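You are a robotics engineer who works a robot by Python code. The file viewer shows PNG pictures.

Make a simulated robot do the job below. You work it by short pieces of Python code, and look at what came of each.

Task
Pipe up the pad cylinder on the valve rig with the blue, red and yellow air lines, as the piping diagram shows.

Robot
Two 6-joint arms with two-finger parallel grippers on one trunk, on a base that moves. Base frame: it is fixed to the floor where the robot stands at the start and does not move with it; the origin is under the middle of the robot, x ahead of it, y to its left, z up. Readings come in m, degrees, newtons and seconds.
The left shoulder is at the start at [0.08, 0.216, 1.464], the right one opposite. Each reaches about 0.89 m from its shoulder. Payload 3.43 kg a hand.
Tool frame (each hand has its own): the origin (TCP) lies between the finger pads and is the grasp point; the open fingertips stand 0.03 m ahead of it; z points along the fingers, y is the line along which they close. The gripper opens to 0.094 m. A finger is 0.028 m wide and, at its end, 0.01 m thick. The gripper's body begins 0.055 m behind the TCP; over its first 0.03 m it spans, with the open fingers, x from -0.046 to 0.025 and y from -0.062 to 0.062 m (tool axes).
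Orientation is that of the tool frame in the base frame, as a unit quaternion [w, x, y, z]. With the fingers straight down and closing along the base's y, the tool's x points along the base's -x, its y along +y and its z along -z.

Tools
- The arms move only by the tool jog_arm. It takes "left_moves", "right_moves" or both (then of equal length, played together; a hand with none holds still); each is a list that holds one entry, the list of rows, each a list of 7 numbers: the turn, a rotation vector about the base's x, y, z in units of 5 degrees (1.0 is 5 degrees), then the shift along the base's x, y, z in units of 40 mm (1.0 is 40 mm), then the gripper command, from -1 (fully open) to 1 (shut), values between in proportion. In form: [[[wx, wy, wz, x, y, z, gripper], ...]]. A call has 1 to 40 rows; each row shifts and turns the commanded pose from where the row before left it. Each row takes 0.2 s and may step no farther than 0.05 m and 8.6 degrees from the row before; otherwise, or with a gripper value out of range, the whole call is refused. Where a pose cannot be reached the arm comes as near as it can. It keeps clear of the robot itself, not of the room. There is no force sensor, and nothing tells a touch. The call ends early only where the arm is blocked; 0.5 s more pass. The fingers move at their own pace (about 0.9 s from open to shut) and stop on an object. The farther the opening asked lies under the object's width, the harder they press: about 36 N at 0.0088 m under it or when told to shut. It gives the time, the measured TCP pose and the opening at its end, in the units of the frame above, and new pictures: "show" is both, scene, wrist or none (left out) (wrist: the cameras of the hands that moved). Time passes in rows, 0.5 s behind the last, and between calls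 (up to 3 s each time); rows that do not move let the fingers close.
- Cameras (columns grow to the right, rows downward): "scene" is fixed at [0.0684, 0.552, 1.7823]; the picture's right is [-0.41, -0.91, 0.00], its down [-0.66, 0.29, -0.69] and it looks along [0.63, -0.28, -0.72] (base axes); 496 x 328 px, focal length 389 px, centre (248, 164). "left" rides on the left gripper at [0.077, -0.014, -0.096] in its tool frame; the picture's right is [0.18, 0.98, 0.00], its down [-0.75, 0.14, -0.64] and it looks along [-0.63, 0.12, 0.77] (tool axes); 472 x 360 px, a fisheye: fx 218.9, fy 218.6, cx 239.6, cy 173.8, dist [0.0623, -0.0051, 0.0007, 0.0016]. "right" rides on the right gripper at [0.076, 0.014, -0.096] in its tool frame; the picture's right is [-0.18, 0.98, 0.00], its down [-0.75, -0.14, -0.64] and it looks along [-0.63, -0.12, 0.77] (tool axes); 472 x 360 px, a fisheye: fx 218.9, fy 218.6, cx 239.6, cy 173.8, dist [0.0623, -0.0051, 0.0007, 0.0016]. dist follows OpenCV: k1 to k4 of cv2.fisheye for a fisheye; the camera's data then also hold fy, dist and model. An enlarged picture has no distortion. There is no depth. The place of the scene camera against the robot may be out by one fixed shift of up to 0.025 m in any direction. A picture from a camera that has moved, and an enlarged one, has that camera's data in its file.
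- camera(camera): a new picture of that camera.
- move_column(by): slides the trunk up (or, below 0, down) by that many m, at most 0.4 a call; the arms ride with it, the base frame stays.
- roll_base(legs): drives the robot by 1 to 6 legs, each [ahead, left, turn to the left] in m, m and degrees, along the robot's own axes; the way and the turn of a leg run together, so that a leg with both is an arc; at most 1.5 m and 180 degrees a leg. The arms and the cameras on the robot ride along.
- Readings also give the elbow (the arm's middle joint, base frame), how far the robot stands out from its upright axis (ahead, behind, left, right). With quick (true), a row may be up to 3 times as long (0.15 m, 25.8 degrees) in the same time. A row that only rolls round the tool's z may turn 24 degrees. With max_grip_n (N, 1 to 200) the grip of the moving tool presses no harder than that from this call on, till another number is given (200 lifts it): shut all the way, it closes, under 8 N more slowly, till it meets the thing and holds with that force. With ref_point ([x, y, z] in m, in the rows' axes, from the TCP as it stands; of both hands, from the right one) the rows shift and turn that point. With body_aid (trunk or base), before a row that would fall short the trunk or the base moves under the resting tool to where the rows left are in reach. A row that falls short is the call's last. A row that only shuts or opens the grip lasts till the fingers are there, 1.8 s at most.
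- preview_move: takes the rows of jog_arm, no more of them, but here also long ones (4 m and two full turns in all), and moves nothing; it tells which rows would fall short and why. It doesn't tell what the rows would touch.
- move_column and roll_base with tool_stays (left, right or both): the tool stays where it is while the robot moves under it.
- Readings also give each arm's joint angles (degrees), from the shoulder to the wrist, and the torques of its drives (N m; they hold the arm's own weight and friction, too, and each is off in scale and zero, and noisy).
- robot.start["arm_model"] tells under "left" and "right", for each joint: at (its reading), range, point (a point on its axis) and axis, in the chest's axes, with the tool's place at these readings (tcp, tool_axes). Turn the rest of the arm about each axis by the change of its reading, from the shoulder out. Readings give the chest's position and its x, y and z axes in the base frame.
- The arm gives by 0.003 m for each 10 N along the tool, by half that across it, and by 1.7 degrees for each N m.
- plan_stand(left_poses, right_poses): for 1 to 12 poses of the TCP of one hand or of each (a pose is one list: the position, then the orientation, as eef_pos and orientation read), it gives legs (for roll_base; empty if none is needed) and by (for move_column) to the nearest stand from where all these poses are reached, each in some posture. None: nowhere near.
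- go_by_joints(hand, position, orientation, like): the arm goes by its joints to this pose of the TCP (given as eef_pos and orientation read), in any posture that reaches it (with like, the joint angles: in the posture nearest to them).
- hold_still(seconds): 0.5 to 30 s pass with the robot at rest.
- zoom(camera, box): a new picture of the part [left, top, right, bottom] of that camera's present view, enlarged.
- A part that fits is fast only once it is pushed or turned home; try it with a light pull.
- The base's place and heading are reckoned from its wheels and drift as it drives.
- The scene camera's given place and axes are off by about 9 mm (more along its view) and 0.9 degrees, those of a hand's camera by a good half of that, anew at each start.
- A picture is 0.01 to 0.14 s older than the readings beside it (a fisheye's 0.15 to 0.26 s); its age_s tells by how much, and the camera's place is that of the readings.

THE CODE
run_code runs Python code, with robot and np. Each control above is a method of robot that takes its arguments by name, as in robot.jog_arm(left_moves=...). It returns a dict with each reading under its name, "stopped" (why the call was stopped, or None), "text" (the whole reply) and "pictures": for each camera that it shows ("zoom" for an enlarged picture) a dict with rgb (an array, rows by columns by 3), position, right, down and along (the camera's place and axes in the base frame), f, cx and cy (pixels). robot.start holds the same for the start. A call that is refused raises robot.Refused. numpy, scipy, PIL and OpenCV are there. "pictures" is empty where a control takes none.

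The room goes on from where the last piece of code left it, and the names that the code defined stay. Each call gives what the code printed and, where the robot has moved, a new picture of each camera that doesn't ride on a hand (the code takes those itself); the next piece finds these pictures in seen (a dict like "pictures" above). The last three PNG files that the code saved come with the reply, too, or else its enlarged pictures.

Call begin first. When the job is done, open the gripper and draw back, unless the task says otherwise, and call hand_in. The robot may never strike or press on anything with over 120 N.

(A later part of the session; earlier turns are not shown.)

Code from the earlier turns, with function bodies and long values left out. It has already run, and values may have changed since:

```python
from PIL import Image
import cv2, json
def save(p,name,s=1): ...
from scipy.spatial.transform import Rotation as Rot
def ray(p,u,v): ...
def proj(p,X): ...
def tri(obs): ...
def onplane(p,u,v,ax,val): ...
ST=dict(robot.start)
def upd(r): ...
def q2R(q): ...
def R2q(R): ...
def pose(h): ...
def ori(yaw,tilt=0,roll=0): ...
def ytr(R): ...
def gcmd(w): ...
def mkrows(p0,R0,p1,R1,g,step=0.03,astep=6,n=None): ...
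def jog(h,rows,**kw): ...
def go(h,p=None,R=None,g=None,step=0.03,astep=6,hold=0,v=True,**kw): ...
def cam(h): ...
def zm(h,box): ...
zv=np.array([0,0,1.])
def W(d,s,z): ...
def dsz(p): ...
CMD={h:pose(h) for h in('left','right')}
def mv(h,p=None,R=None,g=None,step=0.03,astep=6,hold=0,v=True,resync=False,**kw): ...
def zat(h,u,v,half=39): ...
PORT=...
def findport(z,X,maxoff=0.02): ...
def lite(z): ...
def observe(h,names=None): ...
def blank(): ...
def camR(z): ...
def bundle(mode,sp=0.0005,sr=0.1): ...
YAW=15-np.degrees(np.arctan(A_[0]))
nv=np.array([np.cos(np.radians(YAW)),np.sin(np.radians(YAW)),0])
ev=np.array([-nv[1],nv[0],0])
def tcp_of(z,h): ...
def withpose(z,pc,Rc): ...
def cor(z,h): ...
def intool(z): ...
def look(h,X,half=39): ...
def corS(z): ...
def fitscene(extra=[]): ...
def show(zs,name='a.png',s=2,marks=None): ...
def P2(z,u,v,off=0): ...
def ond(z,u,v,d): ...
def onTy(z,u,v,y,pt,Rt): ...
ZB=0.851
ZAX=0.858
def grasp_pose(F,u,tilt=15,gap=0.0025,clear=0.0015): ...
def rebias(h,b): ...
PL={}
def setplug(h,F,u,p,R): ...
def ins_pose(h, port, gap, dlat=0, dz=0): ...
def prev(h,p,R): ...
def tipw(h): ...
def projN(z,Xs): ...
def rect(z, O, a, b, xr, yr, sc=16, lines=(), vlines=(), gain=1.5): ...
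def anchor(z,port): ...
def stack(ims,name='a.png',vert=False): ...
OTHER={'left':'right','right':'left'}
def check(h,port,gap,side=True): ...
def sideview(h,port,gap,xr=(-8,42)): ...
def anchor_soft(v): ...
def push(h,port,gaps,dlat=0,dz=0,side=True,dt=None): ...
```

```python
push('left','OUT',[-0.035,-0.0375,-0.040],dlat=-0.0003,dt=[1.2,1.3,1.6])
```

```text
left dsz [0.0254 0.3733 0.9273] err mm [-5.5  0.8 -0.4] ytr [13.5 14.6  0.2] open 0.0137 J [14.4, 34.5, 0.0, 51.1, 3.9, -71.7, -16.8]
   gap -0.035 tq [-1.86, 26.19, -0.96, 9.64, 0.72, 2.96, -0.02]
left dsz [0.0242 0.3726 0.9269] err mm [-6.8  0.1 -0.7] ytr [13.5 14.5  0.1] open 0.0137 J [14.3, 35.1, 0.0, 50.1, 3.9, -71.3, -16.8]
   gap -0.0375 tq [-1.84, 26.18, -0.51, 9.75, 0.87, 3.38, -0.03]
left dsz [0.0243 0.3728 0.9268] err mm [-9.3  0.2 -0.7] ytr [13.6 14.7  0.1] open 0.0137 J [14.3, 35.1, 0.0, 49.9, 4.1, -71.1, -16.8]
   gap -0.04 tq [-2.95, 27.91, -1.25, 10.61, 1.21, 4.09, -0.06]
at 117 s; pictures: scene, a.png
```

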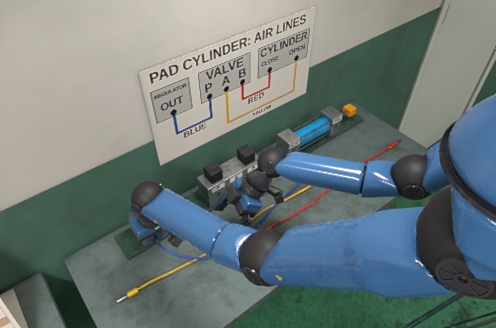

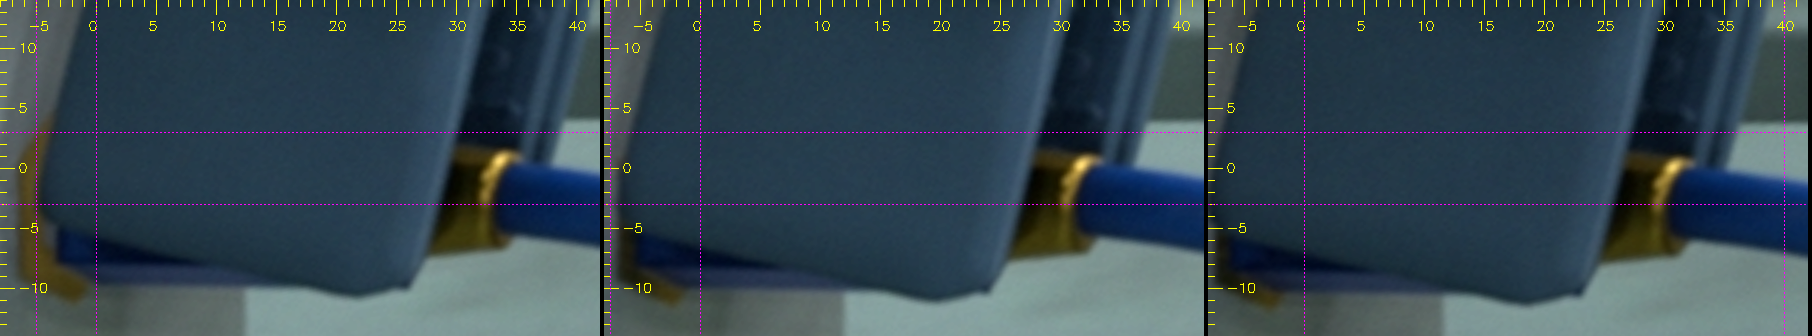

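```python
push('left','OUT',[-0.0425,-0.030,-0.026],dlat=-0.0003,dt=[1.9,0,-0.4])
```

```text
left dsz [0.0242 0.3727 0.9268] err mm [-11.5   0.2  -0.6] ytr [13.5 14.6  0. ] open 0.0137 J [14.3, 35.4, 0.0, 49.4, 4.1, -71.0, -16.8]
   gap -0.0425 tq [-3.82, 28.98, -0.73, 10.95, 1.36, 4.55, -0.04]
left dsz [0.0239 0.3727 0.9272] err mm [ 0.4  0.1 -1. ] ytr [13.4 14.   0.2] open 0.0137 J [14.4, 34.7, 0.0, 51.1, 3.9, -72.3, -16.8]
   gap -0.03 tq [0.94, 20.48, -1.2, 6.68, 0.05, 0.87, -0.05]
left dsz [0.0241 0.3727 0.9271] err mm [ 4.   0.2 -1.3] ytr [13.5 14.5  0.3] open 0.0137 J [14.5, 34.0, 0.0, 52.5, 4.0, -72.6, -16.8]
   gap -0.026 tq [2.46, 17.8, -1.12, 5.54, -0.48, -0.66, -0.02]
at 119 s; pictures: scene, a.png
```

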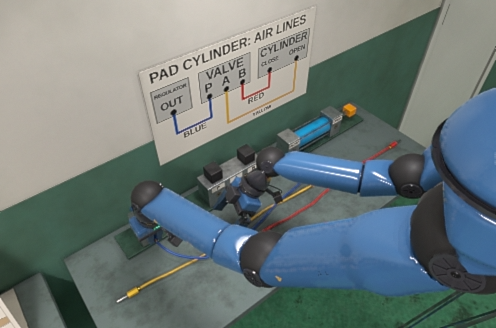

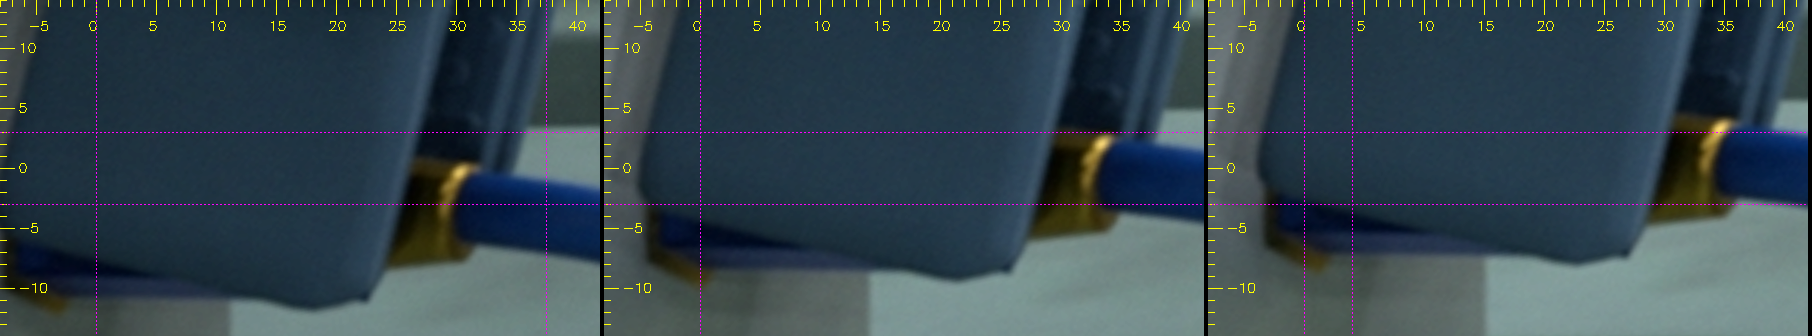

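```python
def release(h,port,dlat=0,dz=0,w=0.035):
    p,R=ins_pose(h,port,-0.030,dlat,dz); mv(h,p,R,step=0.002,hold=1)
    mv(h,g=gcmd(w),hold=3)
    mv(h,p-0.006*nv+0.004*zv,R,step=0.004)
    mv(h,p-0.035*nv+0.06*zv,R,step=0.015)
release('left','OUT',-0.0003)
v=look('right',PORT['OUT']-0.015*nv,39); z=look('left',PORT['OUT']-0.015*nv,39); show([v,z])
mv('right',W(0.15,0.0,0.99),ori(YAW+45,30),astep=7)
mv('right',W(0.2,-0.3,1.0),ori(YAW,25),astep=7)
mv('left',W(0.22,0.52,1.0),ori(YAW,25),astep=7)
s=corS(zm('scene',[90,90,430,328])); show([s],'b.png',3)
```

```text
left dsz [0.0241 0.3728 0.9272] err mm [ 0.2  0.3 -1. ] ytr [13.4 14.2  0.1] open 0.0137 J [14.4, 34.6, 0.0, 51.4, 4.0, -72.3, -16.8]
left dsz [0.0242 0.3742 0.9271] err mm [ 0.1  1.6 -1.1] ytr [13.4 14.2  0.1] open 0.0355 J [14.5, 34.5, 0.0, 51.4, 4.0, -72.2, -16.9]
left dsz [0.0287 0.3734 0.933 ] err mm [1.6 0.8 0.8] ytr [13.4 14.2  0.1] open 0.0355 J [14.6, 33.2, 0.0, 54.7, 4.0, -74.1, -16.9]
left dsz [0.0589 0.3735 0.9875] err mm [ 0.4  0.9 -0.7] ytr [13.3 14.4  0.1] open 0.0355 J [15.4, 27.2, 0.0, 74.5, 4.1, -88.0, -16.8]
right dsz [ 0.1484 -0.0002  0.9898] err mm [ 1.6 -0.2 -0.2] ytr [58.7 30.1  0.3] open 0.0939 J [-18.6, 6.9, 0.0, 100.5, 12.5, -80.0, -24.0]
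right dsz [ 0.1998 -0.302   0.9988] err mm [ 0.2 -2.  -1.2] ytr [13.5 25.2  0. ] open 0.0939 J [18.3, -4.2, 0.0, 116.4, 7.1, -88.0, -15.5]
left dsz [0.2198 0.5221 1.0004] err mm [0.2 2.1 0.4] ytr [13.5 24.7  0.1] open 0.0355 J [43.6, 11.9, 0.0, 97.4, 17.1, -91.1, -42.0]
at 131 s; pictures: scene, a.png, b.png
```

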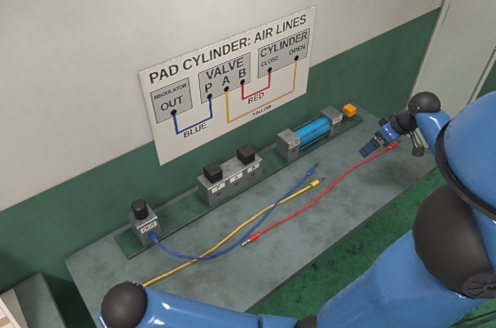

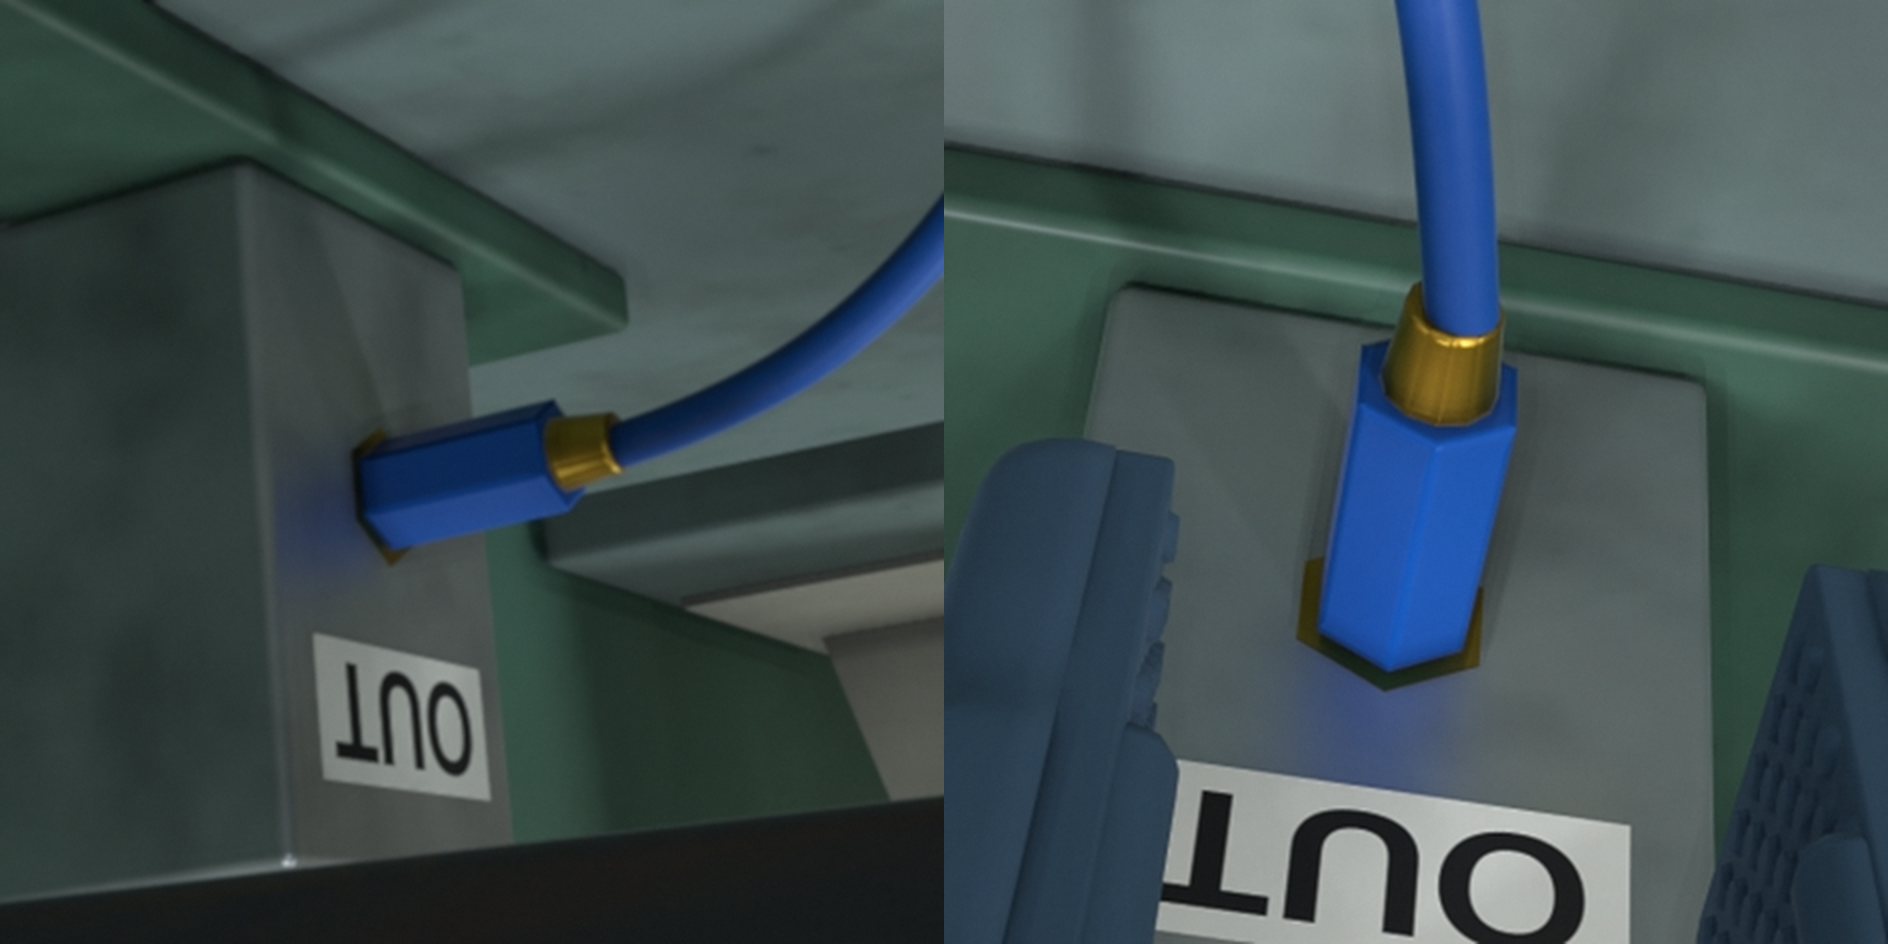

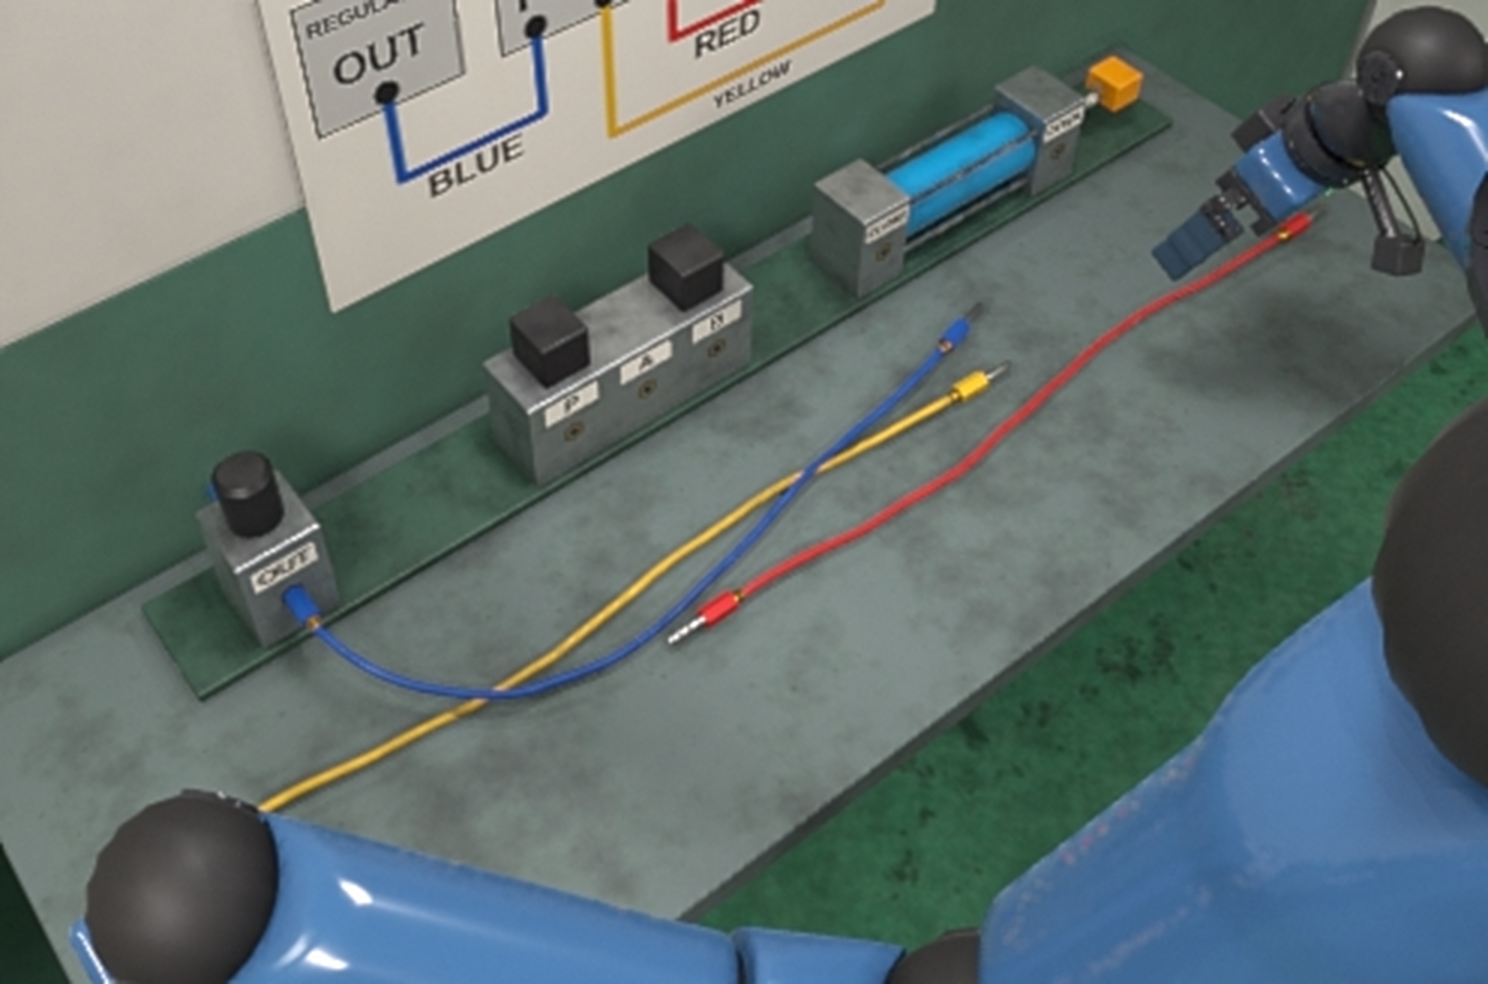

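```python
def topview(z,Xc,half=45,sc=8,zpl=None):
    O=np.array(Xc,float); O[2]=ZAX if zpl is None else zpl
    return rect(z,O,-ev,nv,(-half,half),(-half*0.6,half*0.6),sc,lines=(0,),vlines=(0,),gain=1.2)
def P3(z,u,v): return (z,(u+.5)/3-.5,(v+.5)/3-.5)
est={k:onplane(*P3(s,*uv),2,ZAX) for k,uv in dict(rL=(718,608),bR=(955,332),yR=(970,386),rR=(1296,226)).items()}
ims=[]
for k,Xc in est.items():
    print(k,dsz(Xc)); zz=look('scene',Xc,41); ims.append(topview(zz,Xc,50,9))
stack(ims[:2],'a.png'); stack(ims[2:],'b.png')
```

```text
rL [0.157  0.1417 0.858 ]
bR [ 0.0699 -0.1678  0.858 ]
yR [ 0.1181 -0.1368  0.858 ]
rR [ 0.1584 -0.4831  0.858 ]
at 131 s; pictures: a.png, b.png
```

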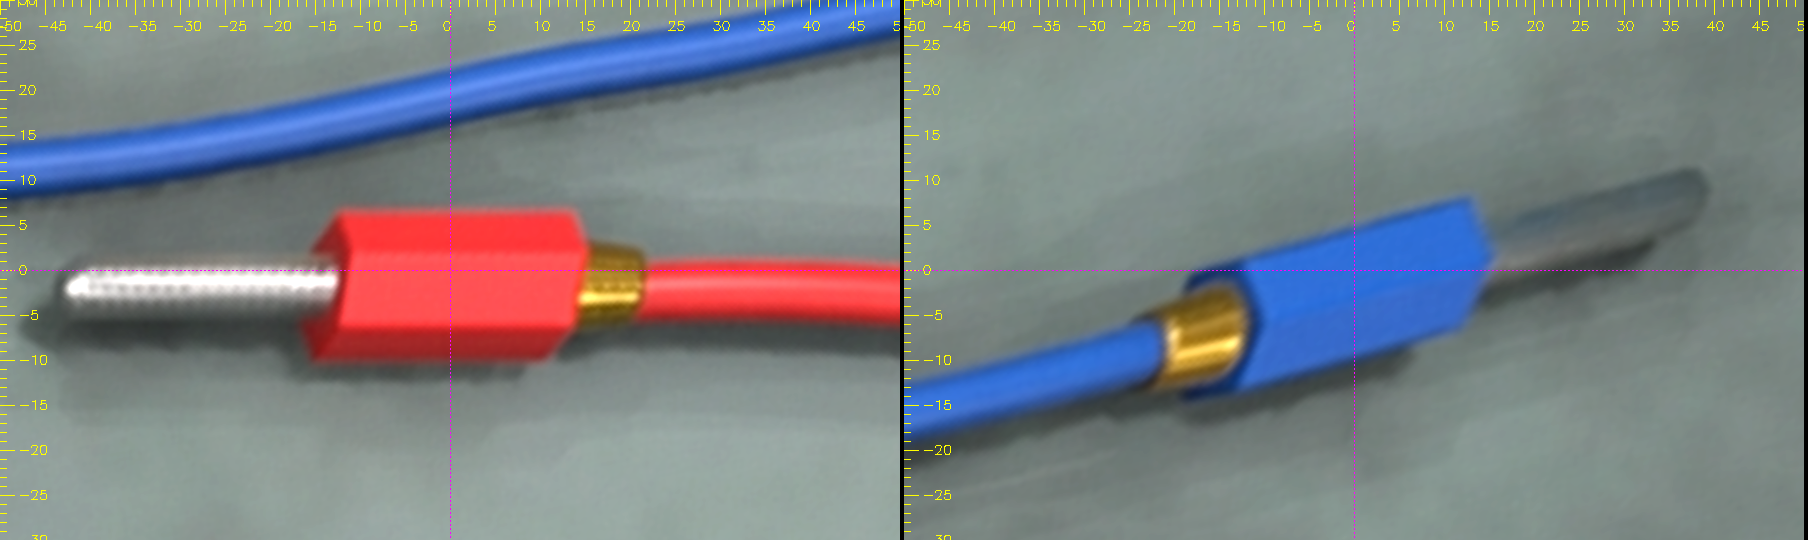

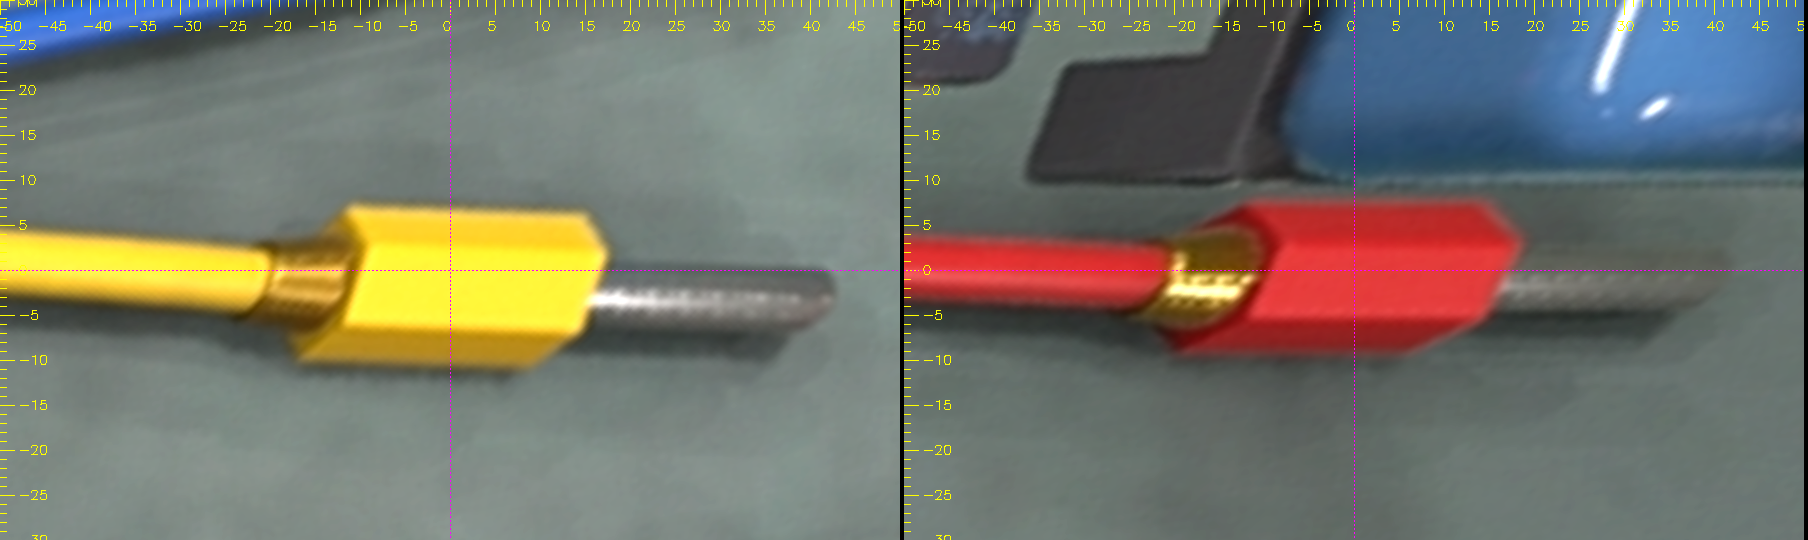

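```python
hp=W(0.1595,0.065,ZB+0.0315); hR=ori(YAW+90,0)
mv('left',W(0.17,0.2,0.98),ori(YAW+45,15),astep=7,g=gcmd(0.022))
mv('left',hp+0.03*zv,hR,astep=7,hold=2)
z=look('left',W(0.16,0.065,ZB+0.003),60); stack([topview(z,W(0.1595,0.065,0),50,9,ZB+0.0035)]); save(cam('left'),'b.png',2)
```

```text
left dsz [0.1703 0.1995 0.9791] err mm [-0.3 -0.5 -0.9] ytr [58.3 14.7  0.1] open 0.0225 J [-9.8, 8.3, 0.0, 100.8, -11.9, -100.0, 50.2]
left dsz [0.1591 0.067  0.9107] err mm [ 0.4  2.  -1.8] ytr [103.6  -0.3   0. ] open 0.0225 J [-20.7, 18.8, 0.0, 75.0, 0.3, -93.7, 109.3]
at 136 s; pictures: scene, a.png, b.png
```

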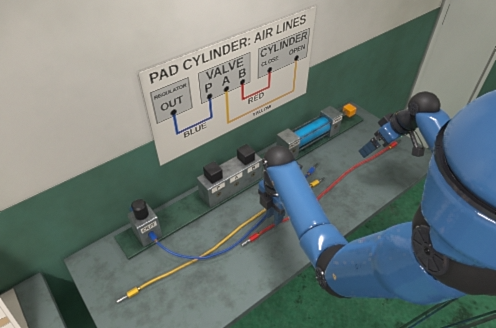

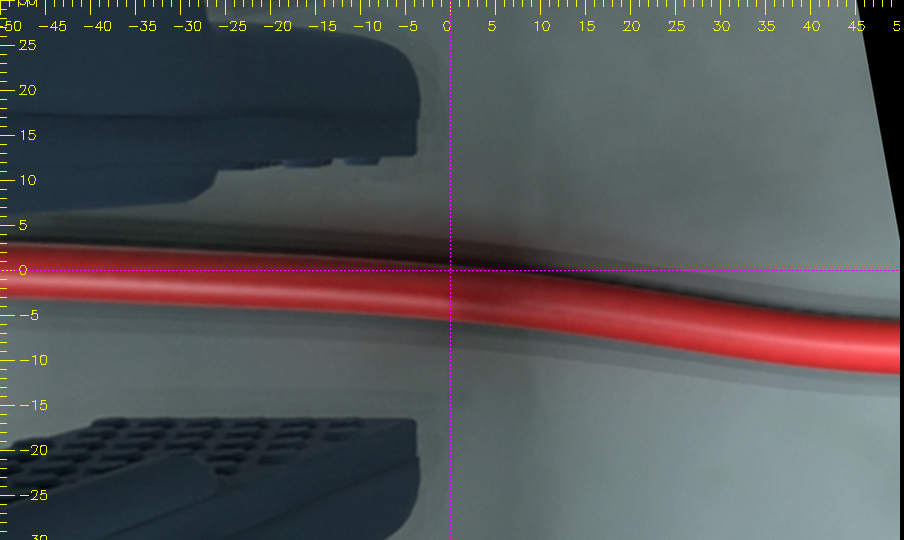

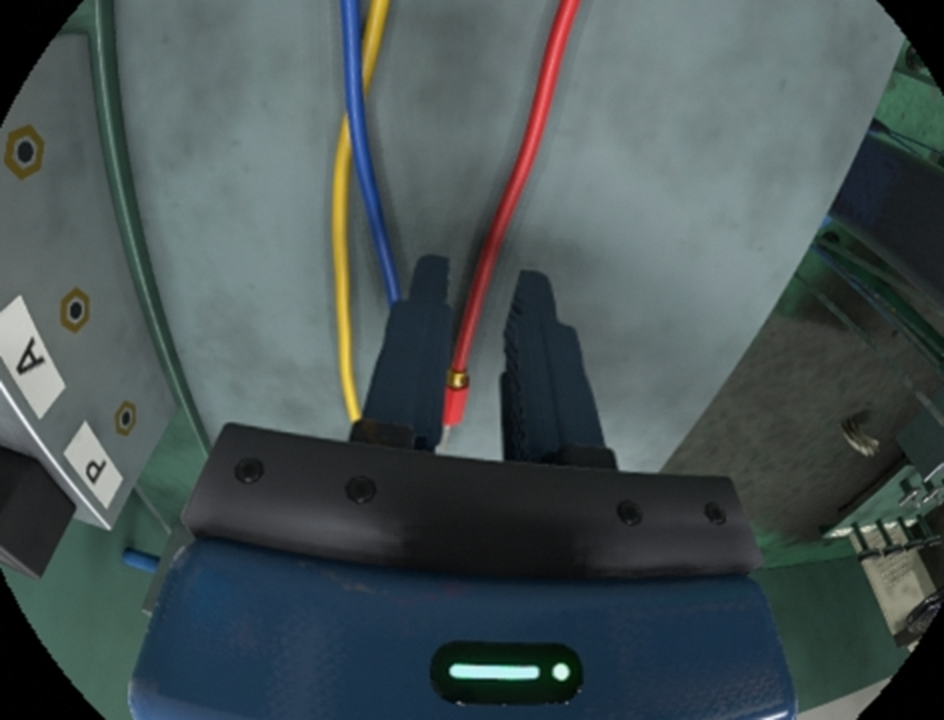

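```python
hp=W(0.162,0.065,ZB+0.032)
mv('left',hp,ori(YAW+87,0),step=0.008,hold=1)
mv('left',g=gcmd(0.0025),hold=3,max_grip_n=12)
mv('left',hp+0.012*zv,step=0.006)
mv('left',W(0.235,0.02,ZB+0.042),ori(YAW+80,0),step=0.012)
mv('left',W(0.235,0.02,ZB+0.033),step=0.005)
mv('left',g=gcmd(0.025),hold=3,max_grip_n=200)
mv('left',W(0.22,0.02,ZB+0.033)*0+CMD['left'][0]+0.03*zv,step=0.015)
mv('left',W(0.2,0.1,0.96),ori(YAW+60,15))
mv('left',W(0.22,0.5,1.0),ori(YAW,25),astep=7)
s=corS(zm('scene',[90,90,430,328])); show([s],'b.png',3)
```

```text
left dsz [0.1611 0.0655 0.8827] err mm [ 0.9  0.5 -0.3] ytr [100.5  -0.3   0.4] open 0.0225 J [-20.8, 19.1, 0.0, 69.4, 0.3, -88.7, 106.2]
left dsz [0.161  0.0654 0.8823] err mm [ 1.   0.4 -0.7] ytr [100.5  -0.3   0.4] open 0.0056 J [-20.8, 19.2, 0.0, 69.1, 0.3, -88.6, 106.2]
left dsz [0.161  0.0665 0.8951] err mm [1.  1.5 0.1] ytr [100.5  -0.3   0.4] open 0.0056 J [-20.8, 18.9, 0.0, 71.8, 0.3, -90.9, 106.3]
left dsz [0.236  0.0216 0.8924] err mm [-1.   1.6 -0.6] ytr [93.5 -0.2  0.1] open 0.0056 J [-30.0, 10.0, 0.0, 83.7, 0.3, -93.8, 108.4]
left dsz [0.2356 0.0216 0.883 ] err mm [-0.6  1.6 -1. ] ytr [93.5 -0.3  0.2] open 0.0056 J [-29.9, 10.2, 0.0, 82.0, 0.3, -92.2, 108.4]
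left dsz [0.2352 0.0215 0.883 ] err mm [-0.2  1.5 -1. ] ytr [93.5 -0.3  0.2] open 0.0246 J [-29.9, 10.2, 0.0, 81.9, 0.3, -92.2, 108.4]
left dsz [0.2353 0.0199 0.9139] err mm [-0.3 -0.1 -0.1] ytr [93.5 -0.3  0.2] open 0.0246 J [-30.0, 10.1, 0.0, 87.5, 0.3, -97.6, 108.5]
left dsz [0.2005 0.1011 0.9601] err mm [-0.5  1.1  0.1] ytr [73.5 14.8  0.1] open 0.0246 J [-25.2, 9.4, 0.0, 95.5, -15.2, -102.8, 80.0]
left dsz [0.2182 0.501  0.9988] err mm [ 1.8  1.  -1.2] ytr [13.4 24.8  0.1] open 0.0246 J [41.5, 9.8, 0.0, 100.1, 16.6, -91.2, -40.1]
at 150 s; pictures: scene, b.png
```

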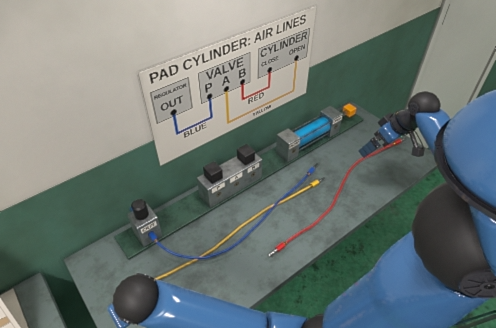

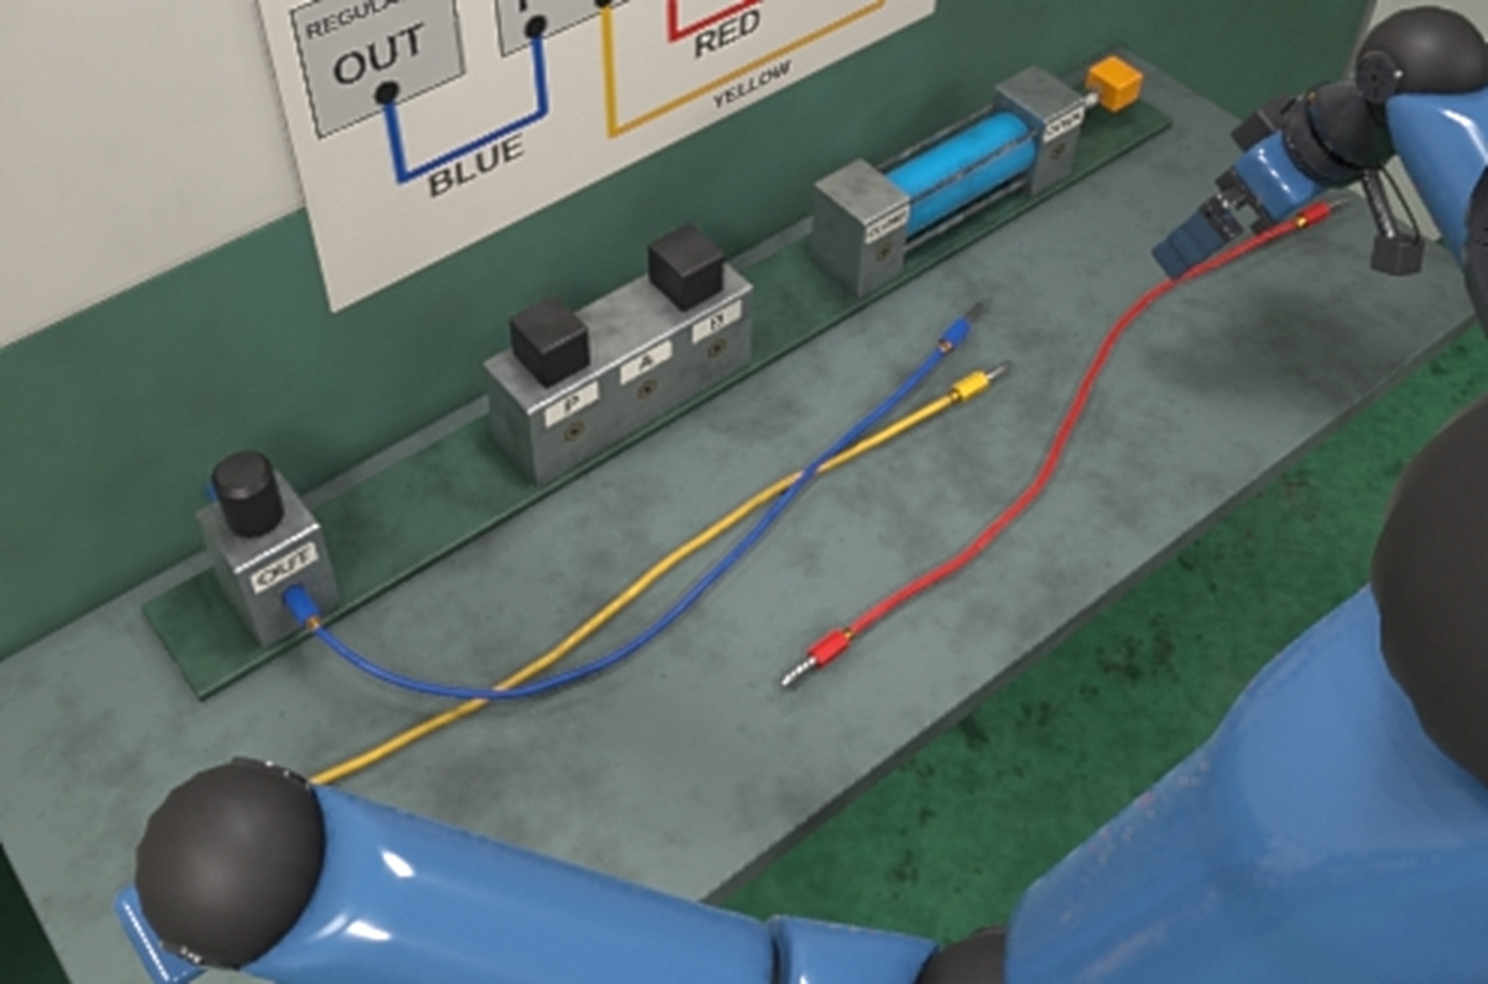

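```python
mv('left',W(0.14,0.25,0.98),ori(YAW,30),g=gcmd(0.036))
mv('right',W(0.15,-0.42,0.98),ori(YAW,30))
r=upd(robot.move_column(by=-0.15,tool_stays='both')); print(r['text'])
for h in('left','right'): print(h,(pose(h)[0]-CMD[h][0])*1000)
def dirv(a): return np.array([np.cos(np.radians(a)),np.sin(np.radians(a)),0])
u=dirv(YAW-90+18); F=est['bR']-0.003*nv+0.0005*ev+0.013*u
gp,gR=grasp_pose(F,u); print(dsz(gp)); prev('left',gp,gR)
```

```text
left dsz [0.1406 0.2494 0.9843] err mm [-0.6 -0.6  4.3] ytr [14.  29.7  0.2] open 0.0357 J [2.6, 1.8, 0.0, 105.7, 1.7, -77.9, -3.8]
right dsz [ 0.1515 -0.4203  0.9781] err mm [-1.5 -0.3 -1.9] ytr [13.5 29.9 -0.2] open 0.0939 J [33.3, 7.1, 0.0, 98.0, 15.4, -79.5, -31.2]
t: 157.1
left_eef_pos: [0.6106, 0.4027, 0.9825]
left_orientation: [0.254, -0.117, 0.96, 0.033]
left_opening: 0.0357
left_joint angles: [2.6, 11.8, 0.0, 122.7, 1.8, -104.8, -2.9]
left_joint torques: [0.08, 12.08, -0.59, 5.49, -0.03, 0.57, -0.06]
left_elbow: [0.2707, 0.2982, 0.9634]
right_eef_pos: [0.7561, -0.2494, 0.979]
right_orientation: [0.256, -0.114, 0.959, 0.029]
right_opening: 0.0939
right_joint angles: [33.3, 15.9, 0.0, 115.4, 15.6, -104.6, -24.2]
right_joint torques: [-1.57, 11.01, -3.24, 8.14, 0.56, 1.19, -0.07]
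right_elbow: [0.4049, -0.1918, 0.9742]
trunk travel left (down, up): [-0.645, 0.195]
robot x, y, heading: [0.1416, 0.0421, 15.1]
stands out: [0.572, 0.387, 0.349, 0.499]
chest position: [0.1459, 0.0391, 1.314]
chest axes: [[0.9655, 0.2604, -0.0003], [-0.2604, 0.9655, 0.0], [0.0003, 0.0, 1.0]]
left [-0.2947 -1.2962  2.5   ]
right [-1.6914  0.3785 -1.    ]
[ 0.0762 -0.1571  0.8851]
every row is in reach
at 157 s; pictures: scene
```

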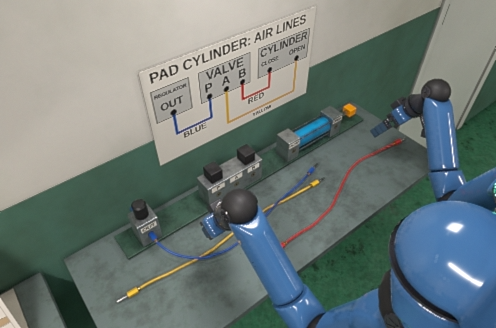

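```python
from scipy.optimize import minimize
from scipy.ndimage import map_coordinates
def plug_edges(z,F,u,roll):
    a=np.cross(zv,u); a/=np.linalg.norm(a); b=np.cross(u,a); segs=[]
    r=0.0074; ang=np.radians(roll+60*np.arange(7)); V=r*(np.sin(ang)[:,None]*a+np.cos(ang)[:,None]*b)
    C=z['position']; Fr=F-0.0258*u
    vis=[((V[i]+V[i+1])@(C-(F+(V[i]+V[i+1])/2)))>0 for i in range(6)]
    fv=(C-F)@u>0; rv=(C-Fr)@u<0
    for i in range(6):
        if vis[i] or vis[i-1]: segs.append((F+V[i],Fr+V[i]))
        if vis[i]: segs.append((F+V[i],F+V[i+1])); segs.append((Fr+V[i],Fr+V[i+1]))
    w=np.cross(u,C-F); w/=np.linalg.norm(w)
    for sg in(-1,1): segs.append((F+sg*0.003*w+0.008*u,F+sg*0.003*w+0.027*u))
    return segs
def draw_plug(z,F,u,roll,s=2):
    im=np.array(Image.fromarray(z['rgb']).resize((z['rgb'].shape[1]*s,z['rgb'].shape[0]*s),Image.LANCZOS)); im=np.clip(im*1.3,0,255).astype(np.uint8)
    for A,B in plug_edges(z,F,u,roll):
        for t in np.linspace(0,1,12):
            q=(proj(z,A+(B-A)*t)+.5)*s-.5; cv2.circle(im,(int(round(q[0])),int(round(q[1]))),1,(0,255,0),-1)
    q=(proj(z,F+0.03*u)+.5)*s-.5; cv2.drawMarker(im,(int(q[0]),int(q[1])),(255,0,255),0,10,1)
    return im
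def fitplug(z,F0,u0):
    img=np.log(z['rgb'].astype(np.float32)+12); y0=np.degrees(np.arctan2(u0[1],u0[0])); lat=np.cross(zv,u0)
    def mk(x): return F0+x[0]/1000*u0+x[1]/1000*lat,dirv(y0+x[2]*2),x[3]*8
    def grads(sg):
        g=cv2.GaussianBlur(img,(0,0),sg); return cv2.Sobel(g,cv2.CV_32F,1,0)*sg,cv2.Sobel(g,cv2.CV_32F,0,1)*sg
    t=np.linspace(0.08,0.92,9)[:,None]
    def cost(x,GX,GY):
        F,u,ro=mk(x); segs=plug_edges(z,F,u,ro); tot=0
        S=np.array(segs); U,V=projN(z,S); P=np.stack([U,V],-1)
        D=P[:,1]-P[:,0]; L=np.linalg.norm(D,axis=1); N=np.stack([-D[:,1],D[:,0]],1)/L[:,None]
        Q=(P[:,None,0]+t[None]*D[:,None]).astype(np.float32)
        gx=cv2.remap(GX,Q[...,0],Q[...,1],cv2.INTER_LINEAR); gy=cv2.remap(GY,Q[...,0],Q[...,1],cv2.INTER_LINEAR)
        g=np.linalg.norm(gx*N[:,None,0,None]+gy*N[:,None,1,None],axis=-1)
        w=np.sqrt(L); return -(np.sqrt(g+0.05).mean(1)*w).sum()/w.sum()
    Gs=[grads(sg) for sg in(5,2.5,1.2)]; res=[]
    for ro in(0,2.5,5):
      for dx in(-3,0,3):
        for dy in(-2.5,0,2.5):
            x=np.array([dx,dy,0,ro],float)
            for GX,GY in Gs:
                r=minimize(cost,x,args=(GX,GY),method='Nelder-Mead',options=dict(initial_simplex=np.vstack([x,x+0.7*np.eye(4)]),xatol=0.03,fatol=1e-4,maxfev=200)); x=r.x
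            res.append((r.fun,x))
    res.sort(key=lambda a:a[0]); F,u,ro=mk(res[0][1]); ro=(ro+30)%60-30
    print('fit',[round(a[0],3) for a in res[:5]],'F',dsz(F),'yaw',np.degrees(np.arctan2(u[1],u[0])).round(1),'roll',round(ro,1),'shift',res[0][1][:2].round(1))
    return F,u,ro
mv('left',W(0.12,0.0,0.97),ori(YAW-45,20),astep=7)
mv('left',gp+0.07*zv,gR,astep=7)
mv('left',gp+0.035*zv,gR,hold=2)
z=look('left',F,50); F1,u1,ro=fitplug(z,F,u); stack([draw_plug(z,F1,u1,ro)]); save(cam('left'),'b.png',2)
```

```text
left dsz [ 0.1187 -0.0013  0.9725] err mm [ 1.3 -1.3  2.5] ytr [-31.3  19.8   0.2] open 0.0357 J [-23.4, 26.1, 0.0, 100.8, 7.8, -108.4, -19.4]
left dsz [ 0.0787 -0.1584  0.9572] err mm [-2.4 -1.4  2.1] ytr [-58.3  14.5   0. ] open 0.0357 J [-34.6, 47.7, 0.0, 59.7, 9.1, -95.8, -37.1]
left dsz [ 0.0768 -0.158   0.9229] err mm [-0.6 -0.9  2.8] ytr [-58.3  14.7   0.1] open 0.0357 J [-34.5, 46.7, 0.0, 55.1, 9.1, -90.2, -37.9]
fit [np.float64(-1.133), np.float64(-1.132), np.float64(-1.123), np.float64(-1.12), np.float64(-1.041)] F [ 0.0714 -0.1767  0.858 ] yaw -61.1 roll -25.4 shift [-3.7 -1.4]
at 162 s; pictures: scene, a.png, b.png
```

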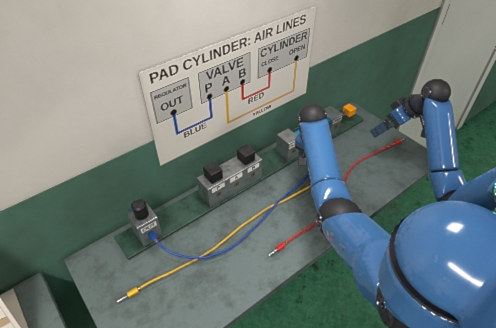

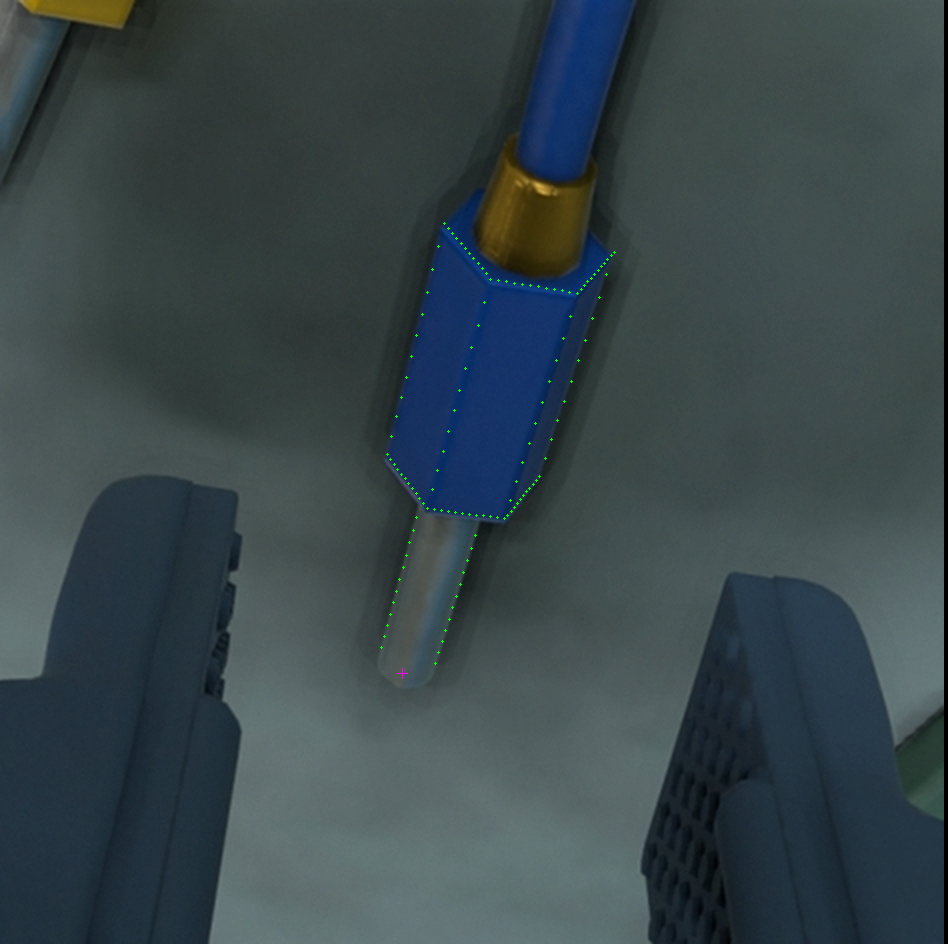

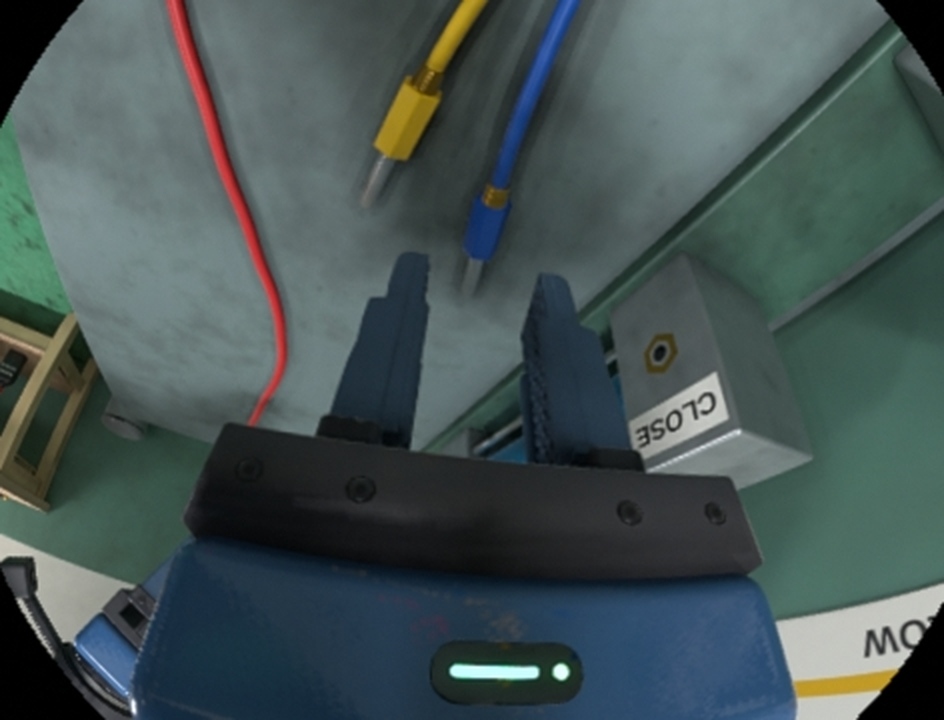

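```python
def drift(h,port):
    z=look(h,PORT[port],39); b=findport(z,PORT[port],0.01)
    if b is None: print('port not seen'); return
    o,d=ray(z,b[0],b[1]); w=PORT[port]-o; sh=w-(w@d)*d; print('drift',port,'n,e,z mm',(np.array([sh@nv,sh@ev,sh[2]])*1000).round(1),'ray',np.array([d@nv,d@ev,d[2]]).round(2))
drift('left','CLOSE')
rebias('left',[-0.0005,-0.0011,0.0027])
gp,gR=grasp_pose(F1,u1)
mv('left',gp+0.012*zv,gR,g=gcmd(0.03),step=0.008,hold=2)
z=look('left',F1,50); F2,u2,ro=fitplug(z,F1,u1); stack([draw_plug(z,F2,u2,ro)]); drift('left','CLOSE')
```

```text
drift CLOSE n,e,z mm [0.7 0.5 0.5] ray [ 0.68 -0.49 -0.54]
left dsz [ 0.0777 -0.1539  0.8987] err mm [ 0.  -0.1  1.6] ytr [-61.1  14.7  -0. ] open 0.0294 J [-34.0, 46.2, 0.0, 51.6, 9.7, -86.9, -41.8]
fit [np.float64(-1.144), np.float64(-1.141), np.float64(-1.141), np.float64(-1.141), np.float64(-1.14)] F [ 0.07   -0.1775  0.858 ] yaw -61.2 roll -22.9 shift [1.1 1.1]
drift CLOSE n,e,z mm [ 0.1  0.2 -0.2] ray [ 0.71 -0.56 -0.43]
at 163 s; pictures: scene, a.png
```

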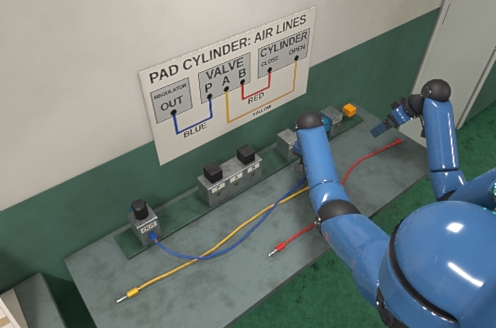

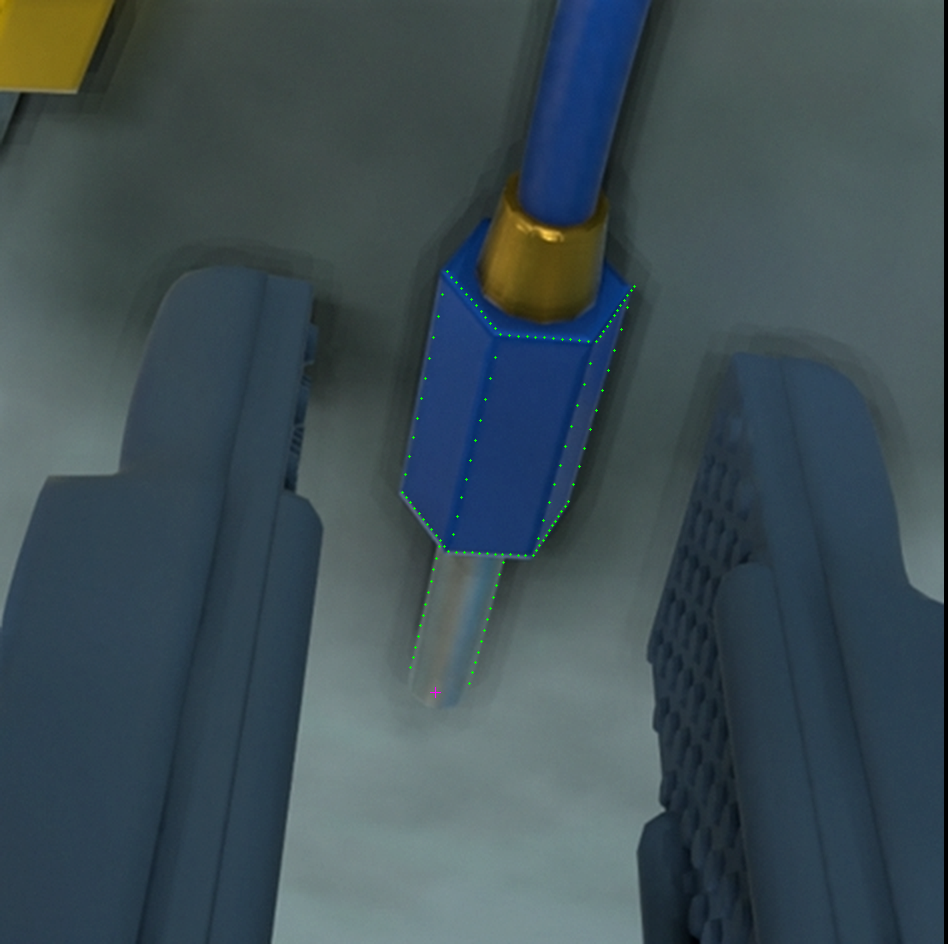

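```python
Fm=0.4*F1+0.6*F2
gp,gR=grasp_pose(Fm,u2,clear=0.001)
mv('left',gp,gR,step=0.004,hold=2)
za_=look('left',Fm,45)
mv('left',g=1,hold=3)
zb_=look('left',Fm,45)
pm,Rm=pose('left')
setplug('left',Fm,u2,(gp+pm)/2,Rm)
mv('left',gp+0.03*zv,step=0.01,hold=1)
zc_=look('left',Fm+0.03*zv,45)
def drawheld(z,h,ro):
    pt,Rt=z['tcp']; return draw_plug(z,pt+Rt@PL[h]['F'],Rt@PL[h]['u'],ro)
stack([drawheld(zb_,'left',ro),drawheld(zc_,'left',ro)])
```

```text
left dsz [ 0.0773 -0.1539  0.8851] err mm [-0.5  0.2  0.5] ytr [-61.1  14.7  -0. ] open 0.0294 J [-34.0, 46.5, 0.0, 48.9, 9.8, -84.5, -42.1]
left dsz [ 0.0769 -0.1541  0.8859] err mm [-0.1  0.1  1.3] ytr [-61.1  14.7  -0. ] open 0.0121 J [-34.0, 46.3, 0.0, 49.2, 9.8, -84.6, -42.1]
plug in tool [-0.0161  0.      0.0324] [-0.9673  0.      0.2535]
left dsz [ 0.0753 -0.1544  0.9166] err mm [ 1.5 -0.2  2. ] ytr [-61.   14.6  -0.1] open 0.0121 J [-34.0, 46.7, 0.0, 53.9, 9.7, -89.7, -41.3]
at 167 s; pictures: scene, a.png
```

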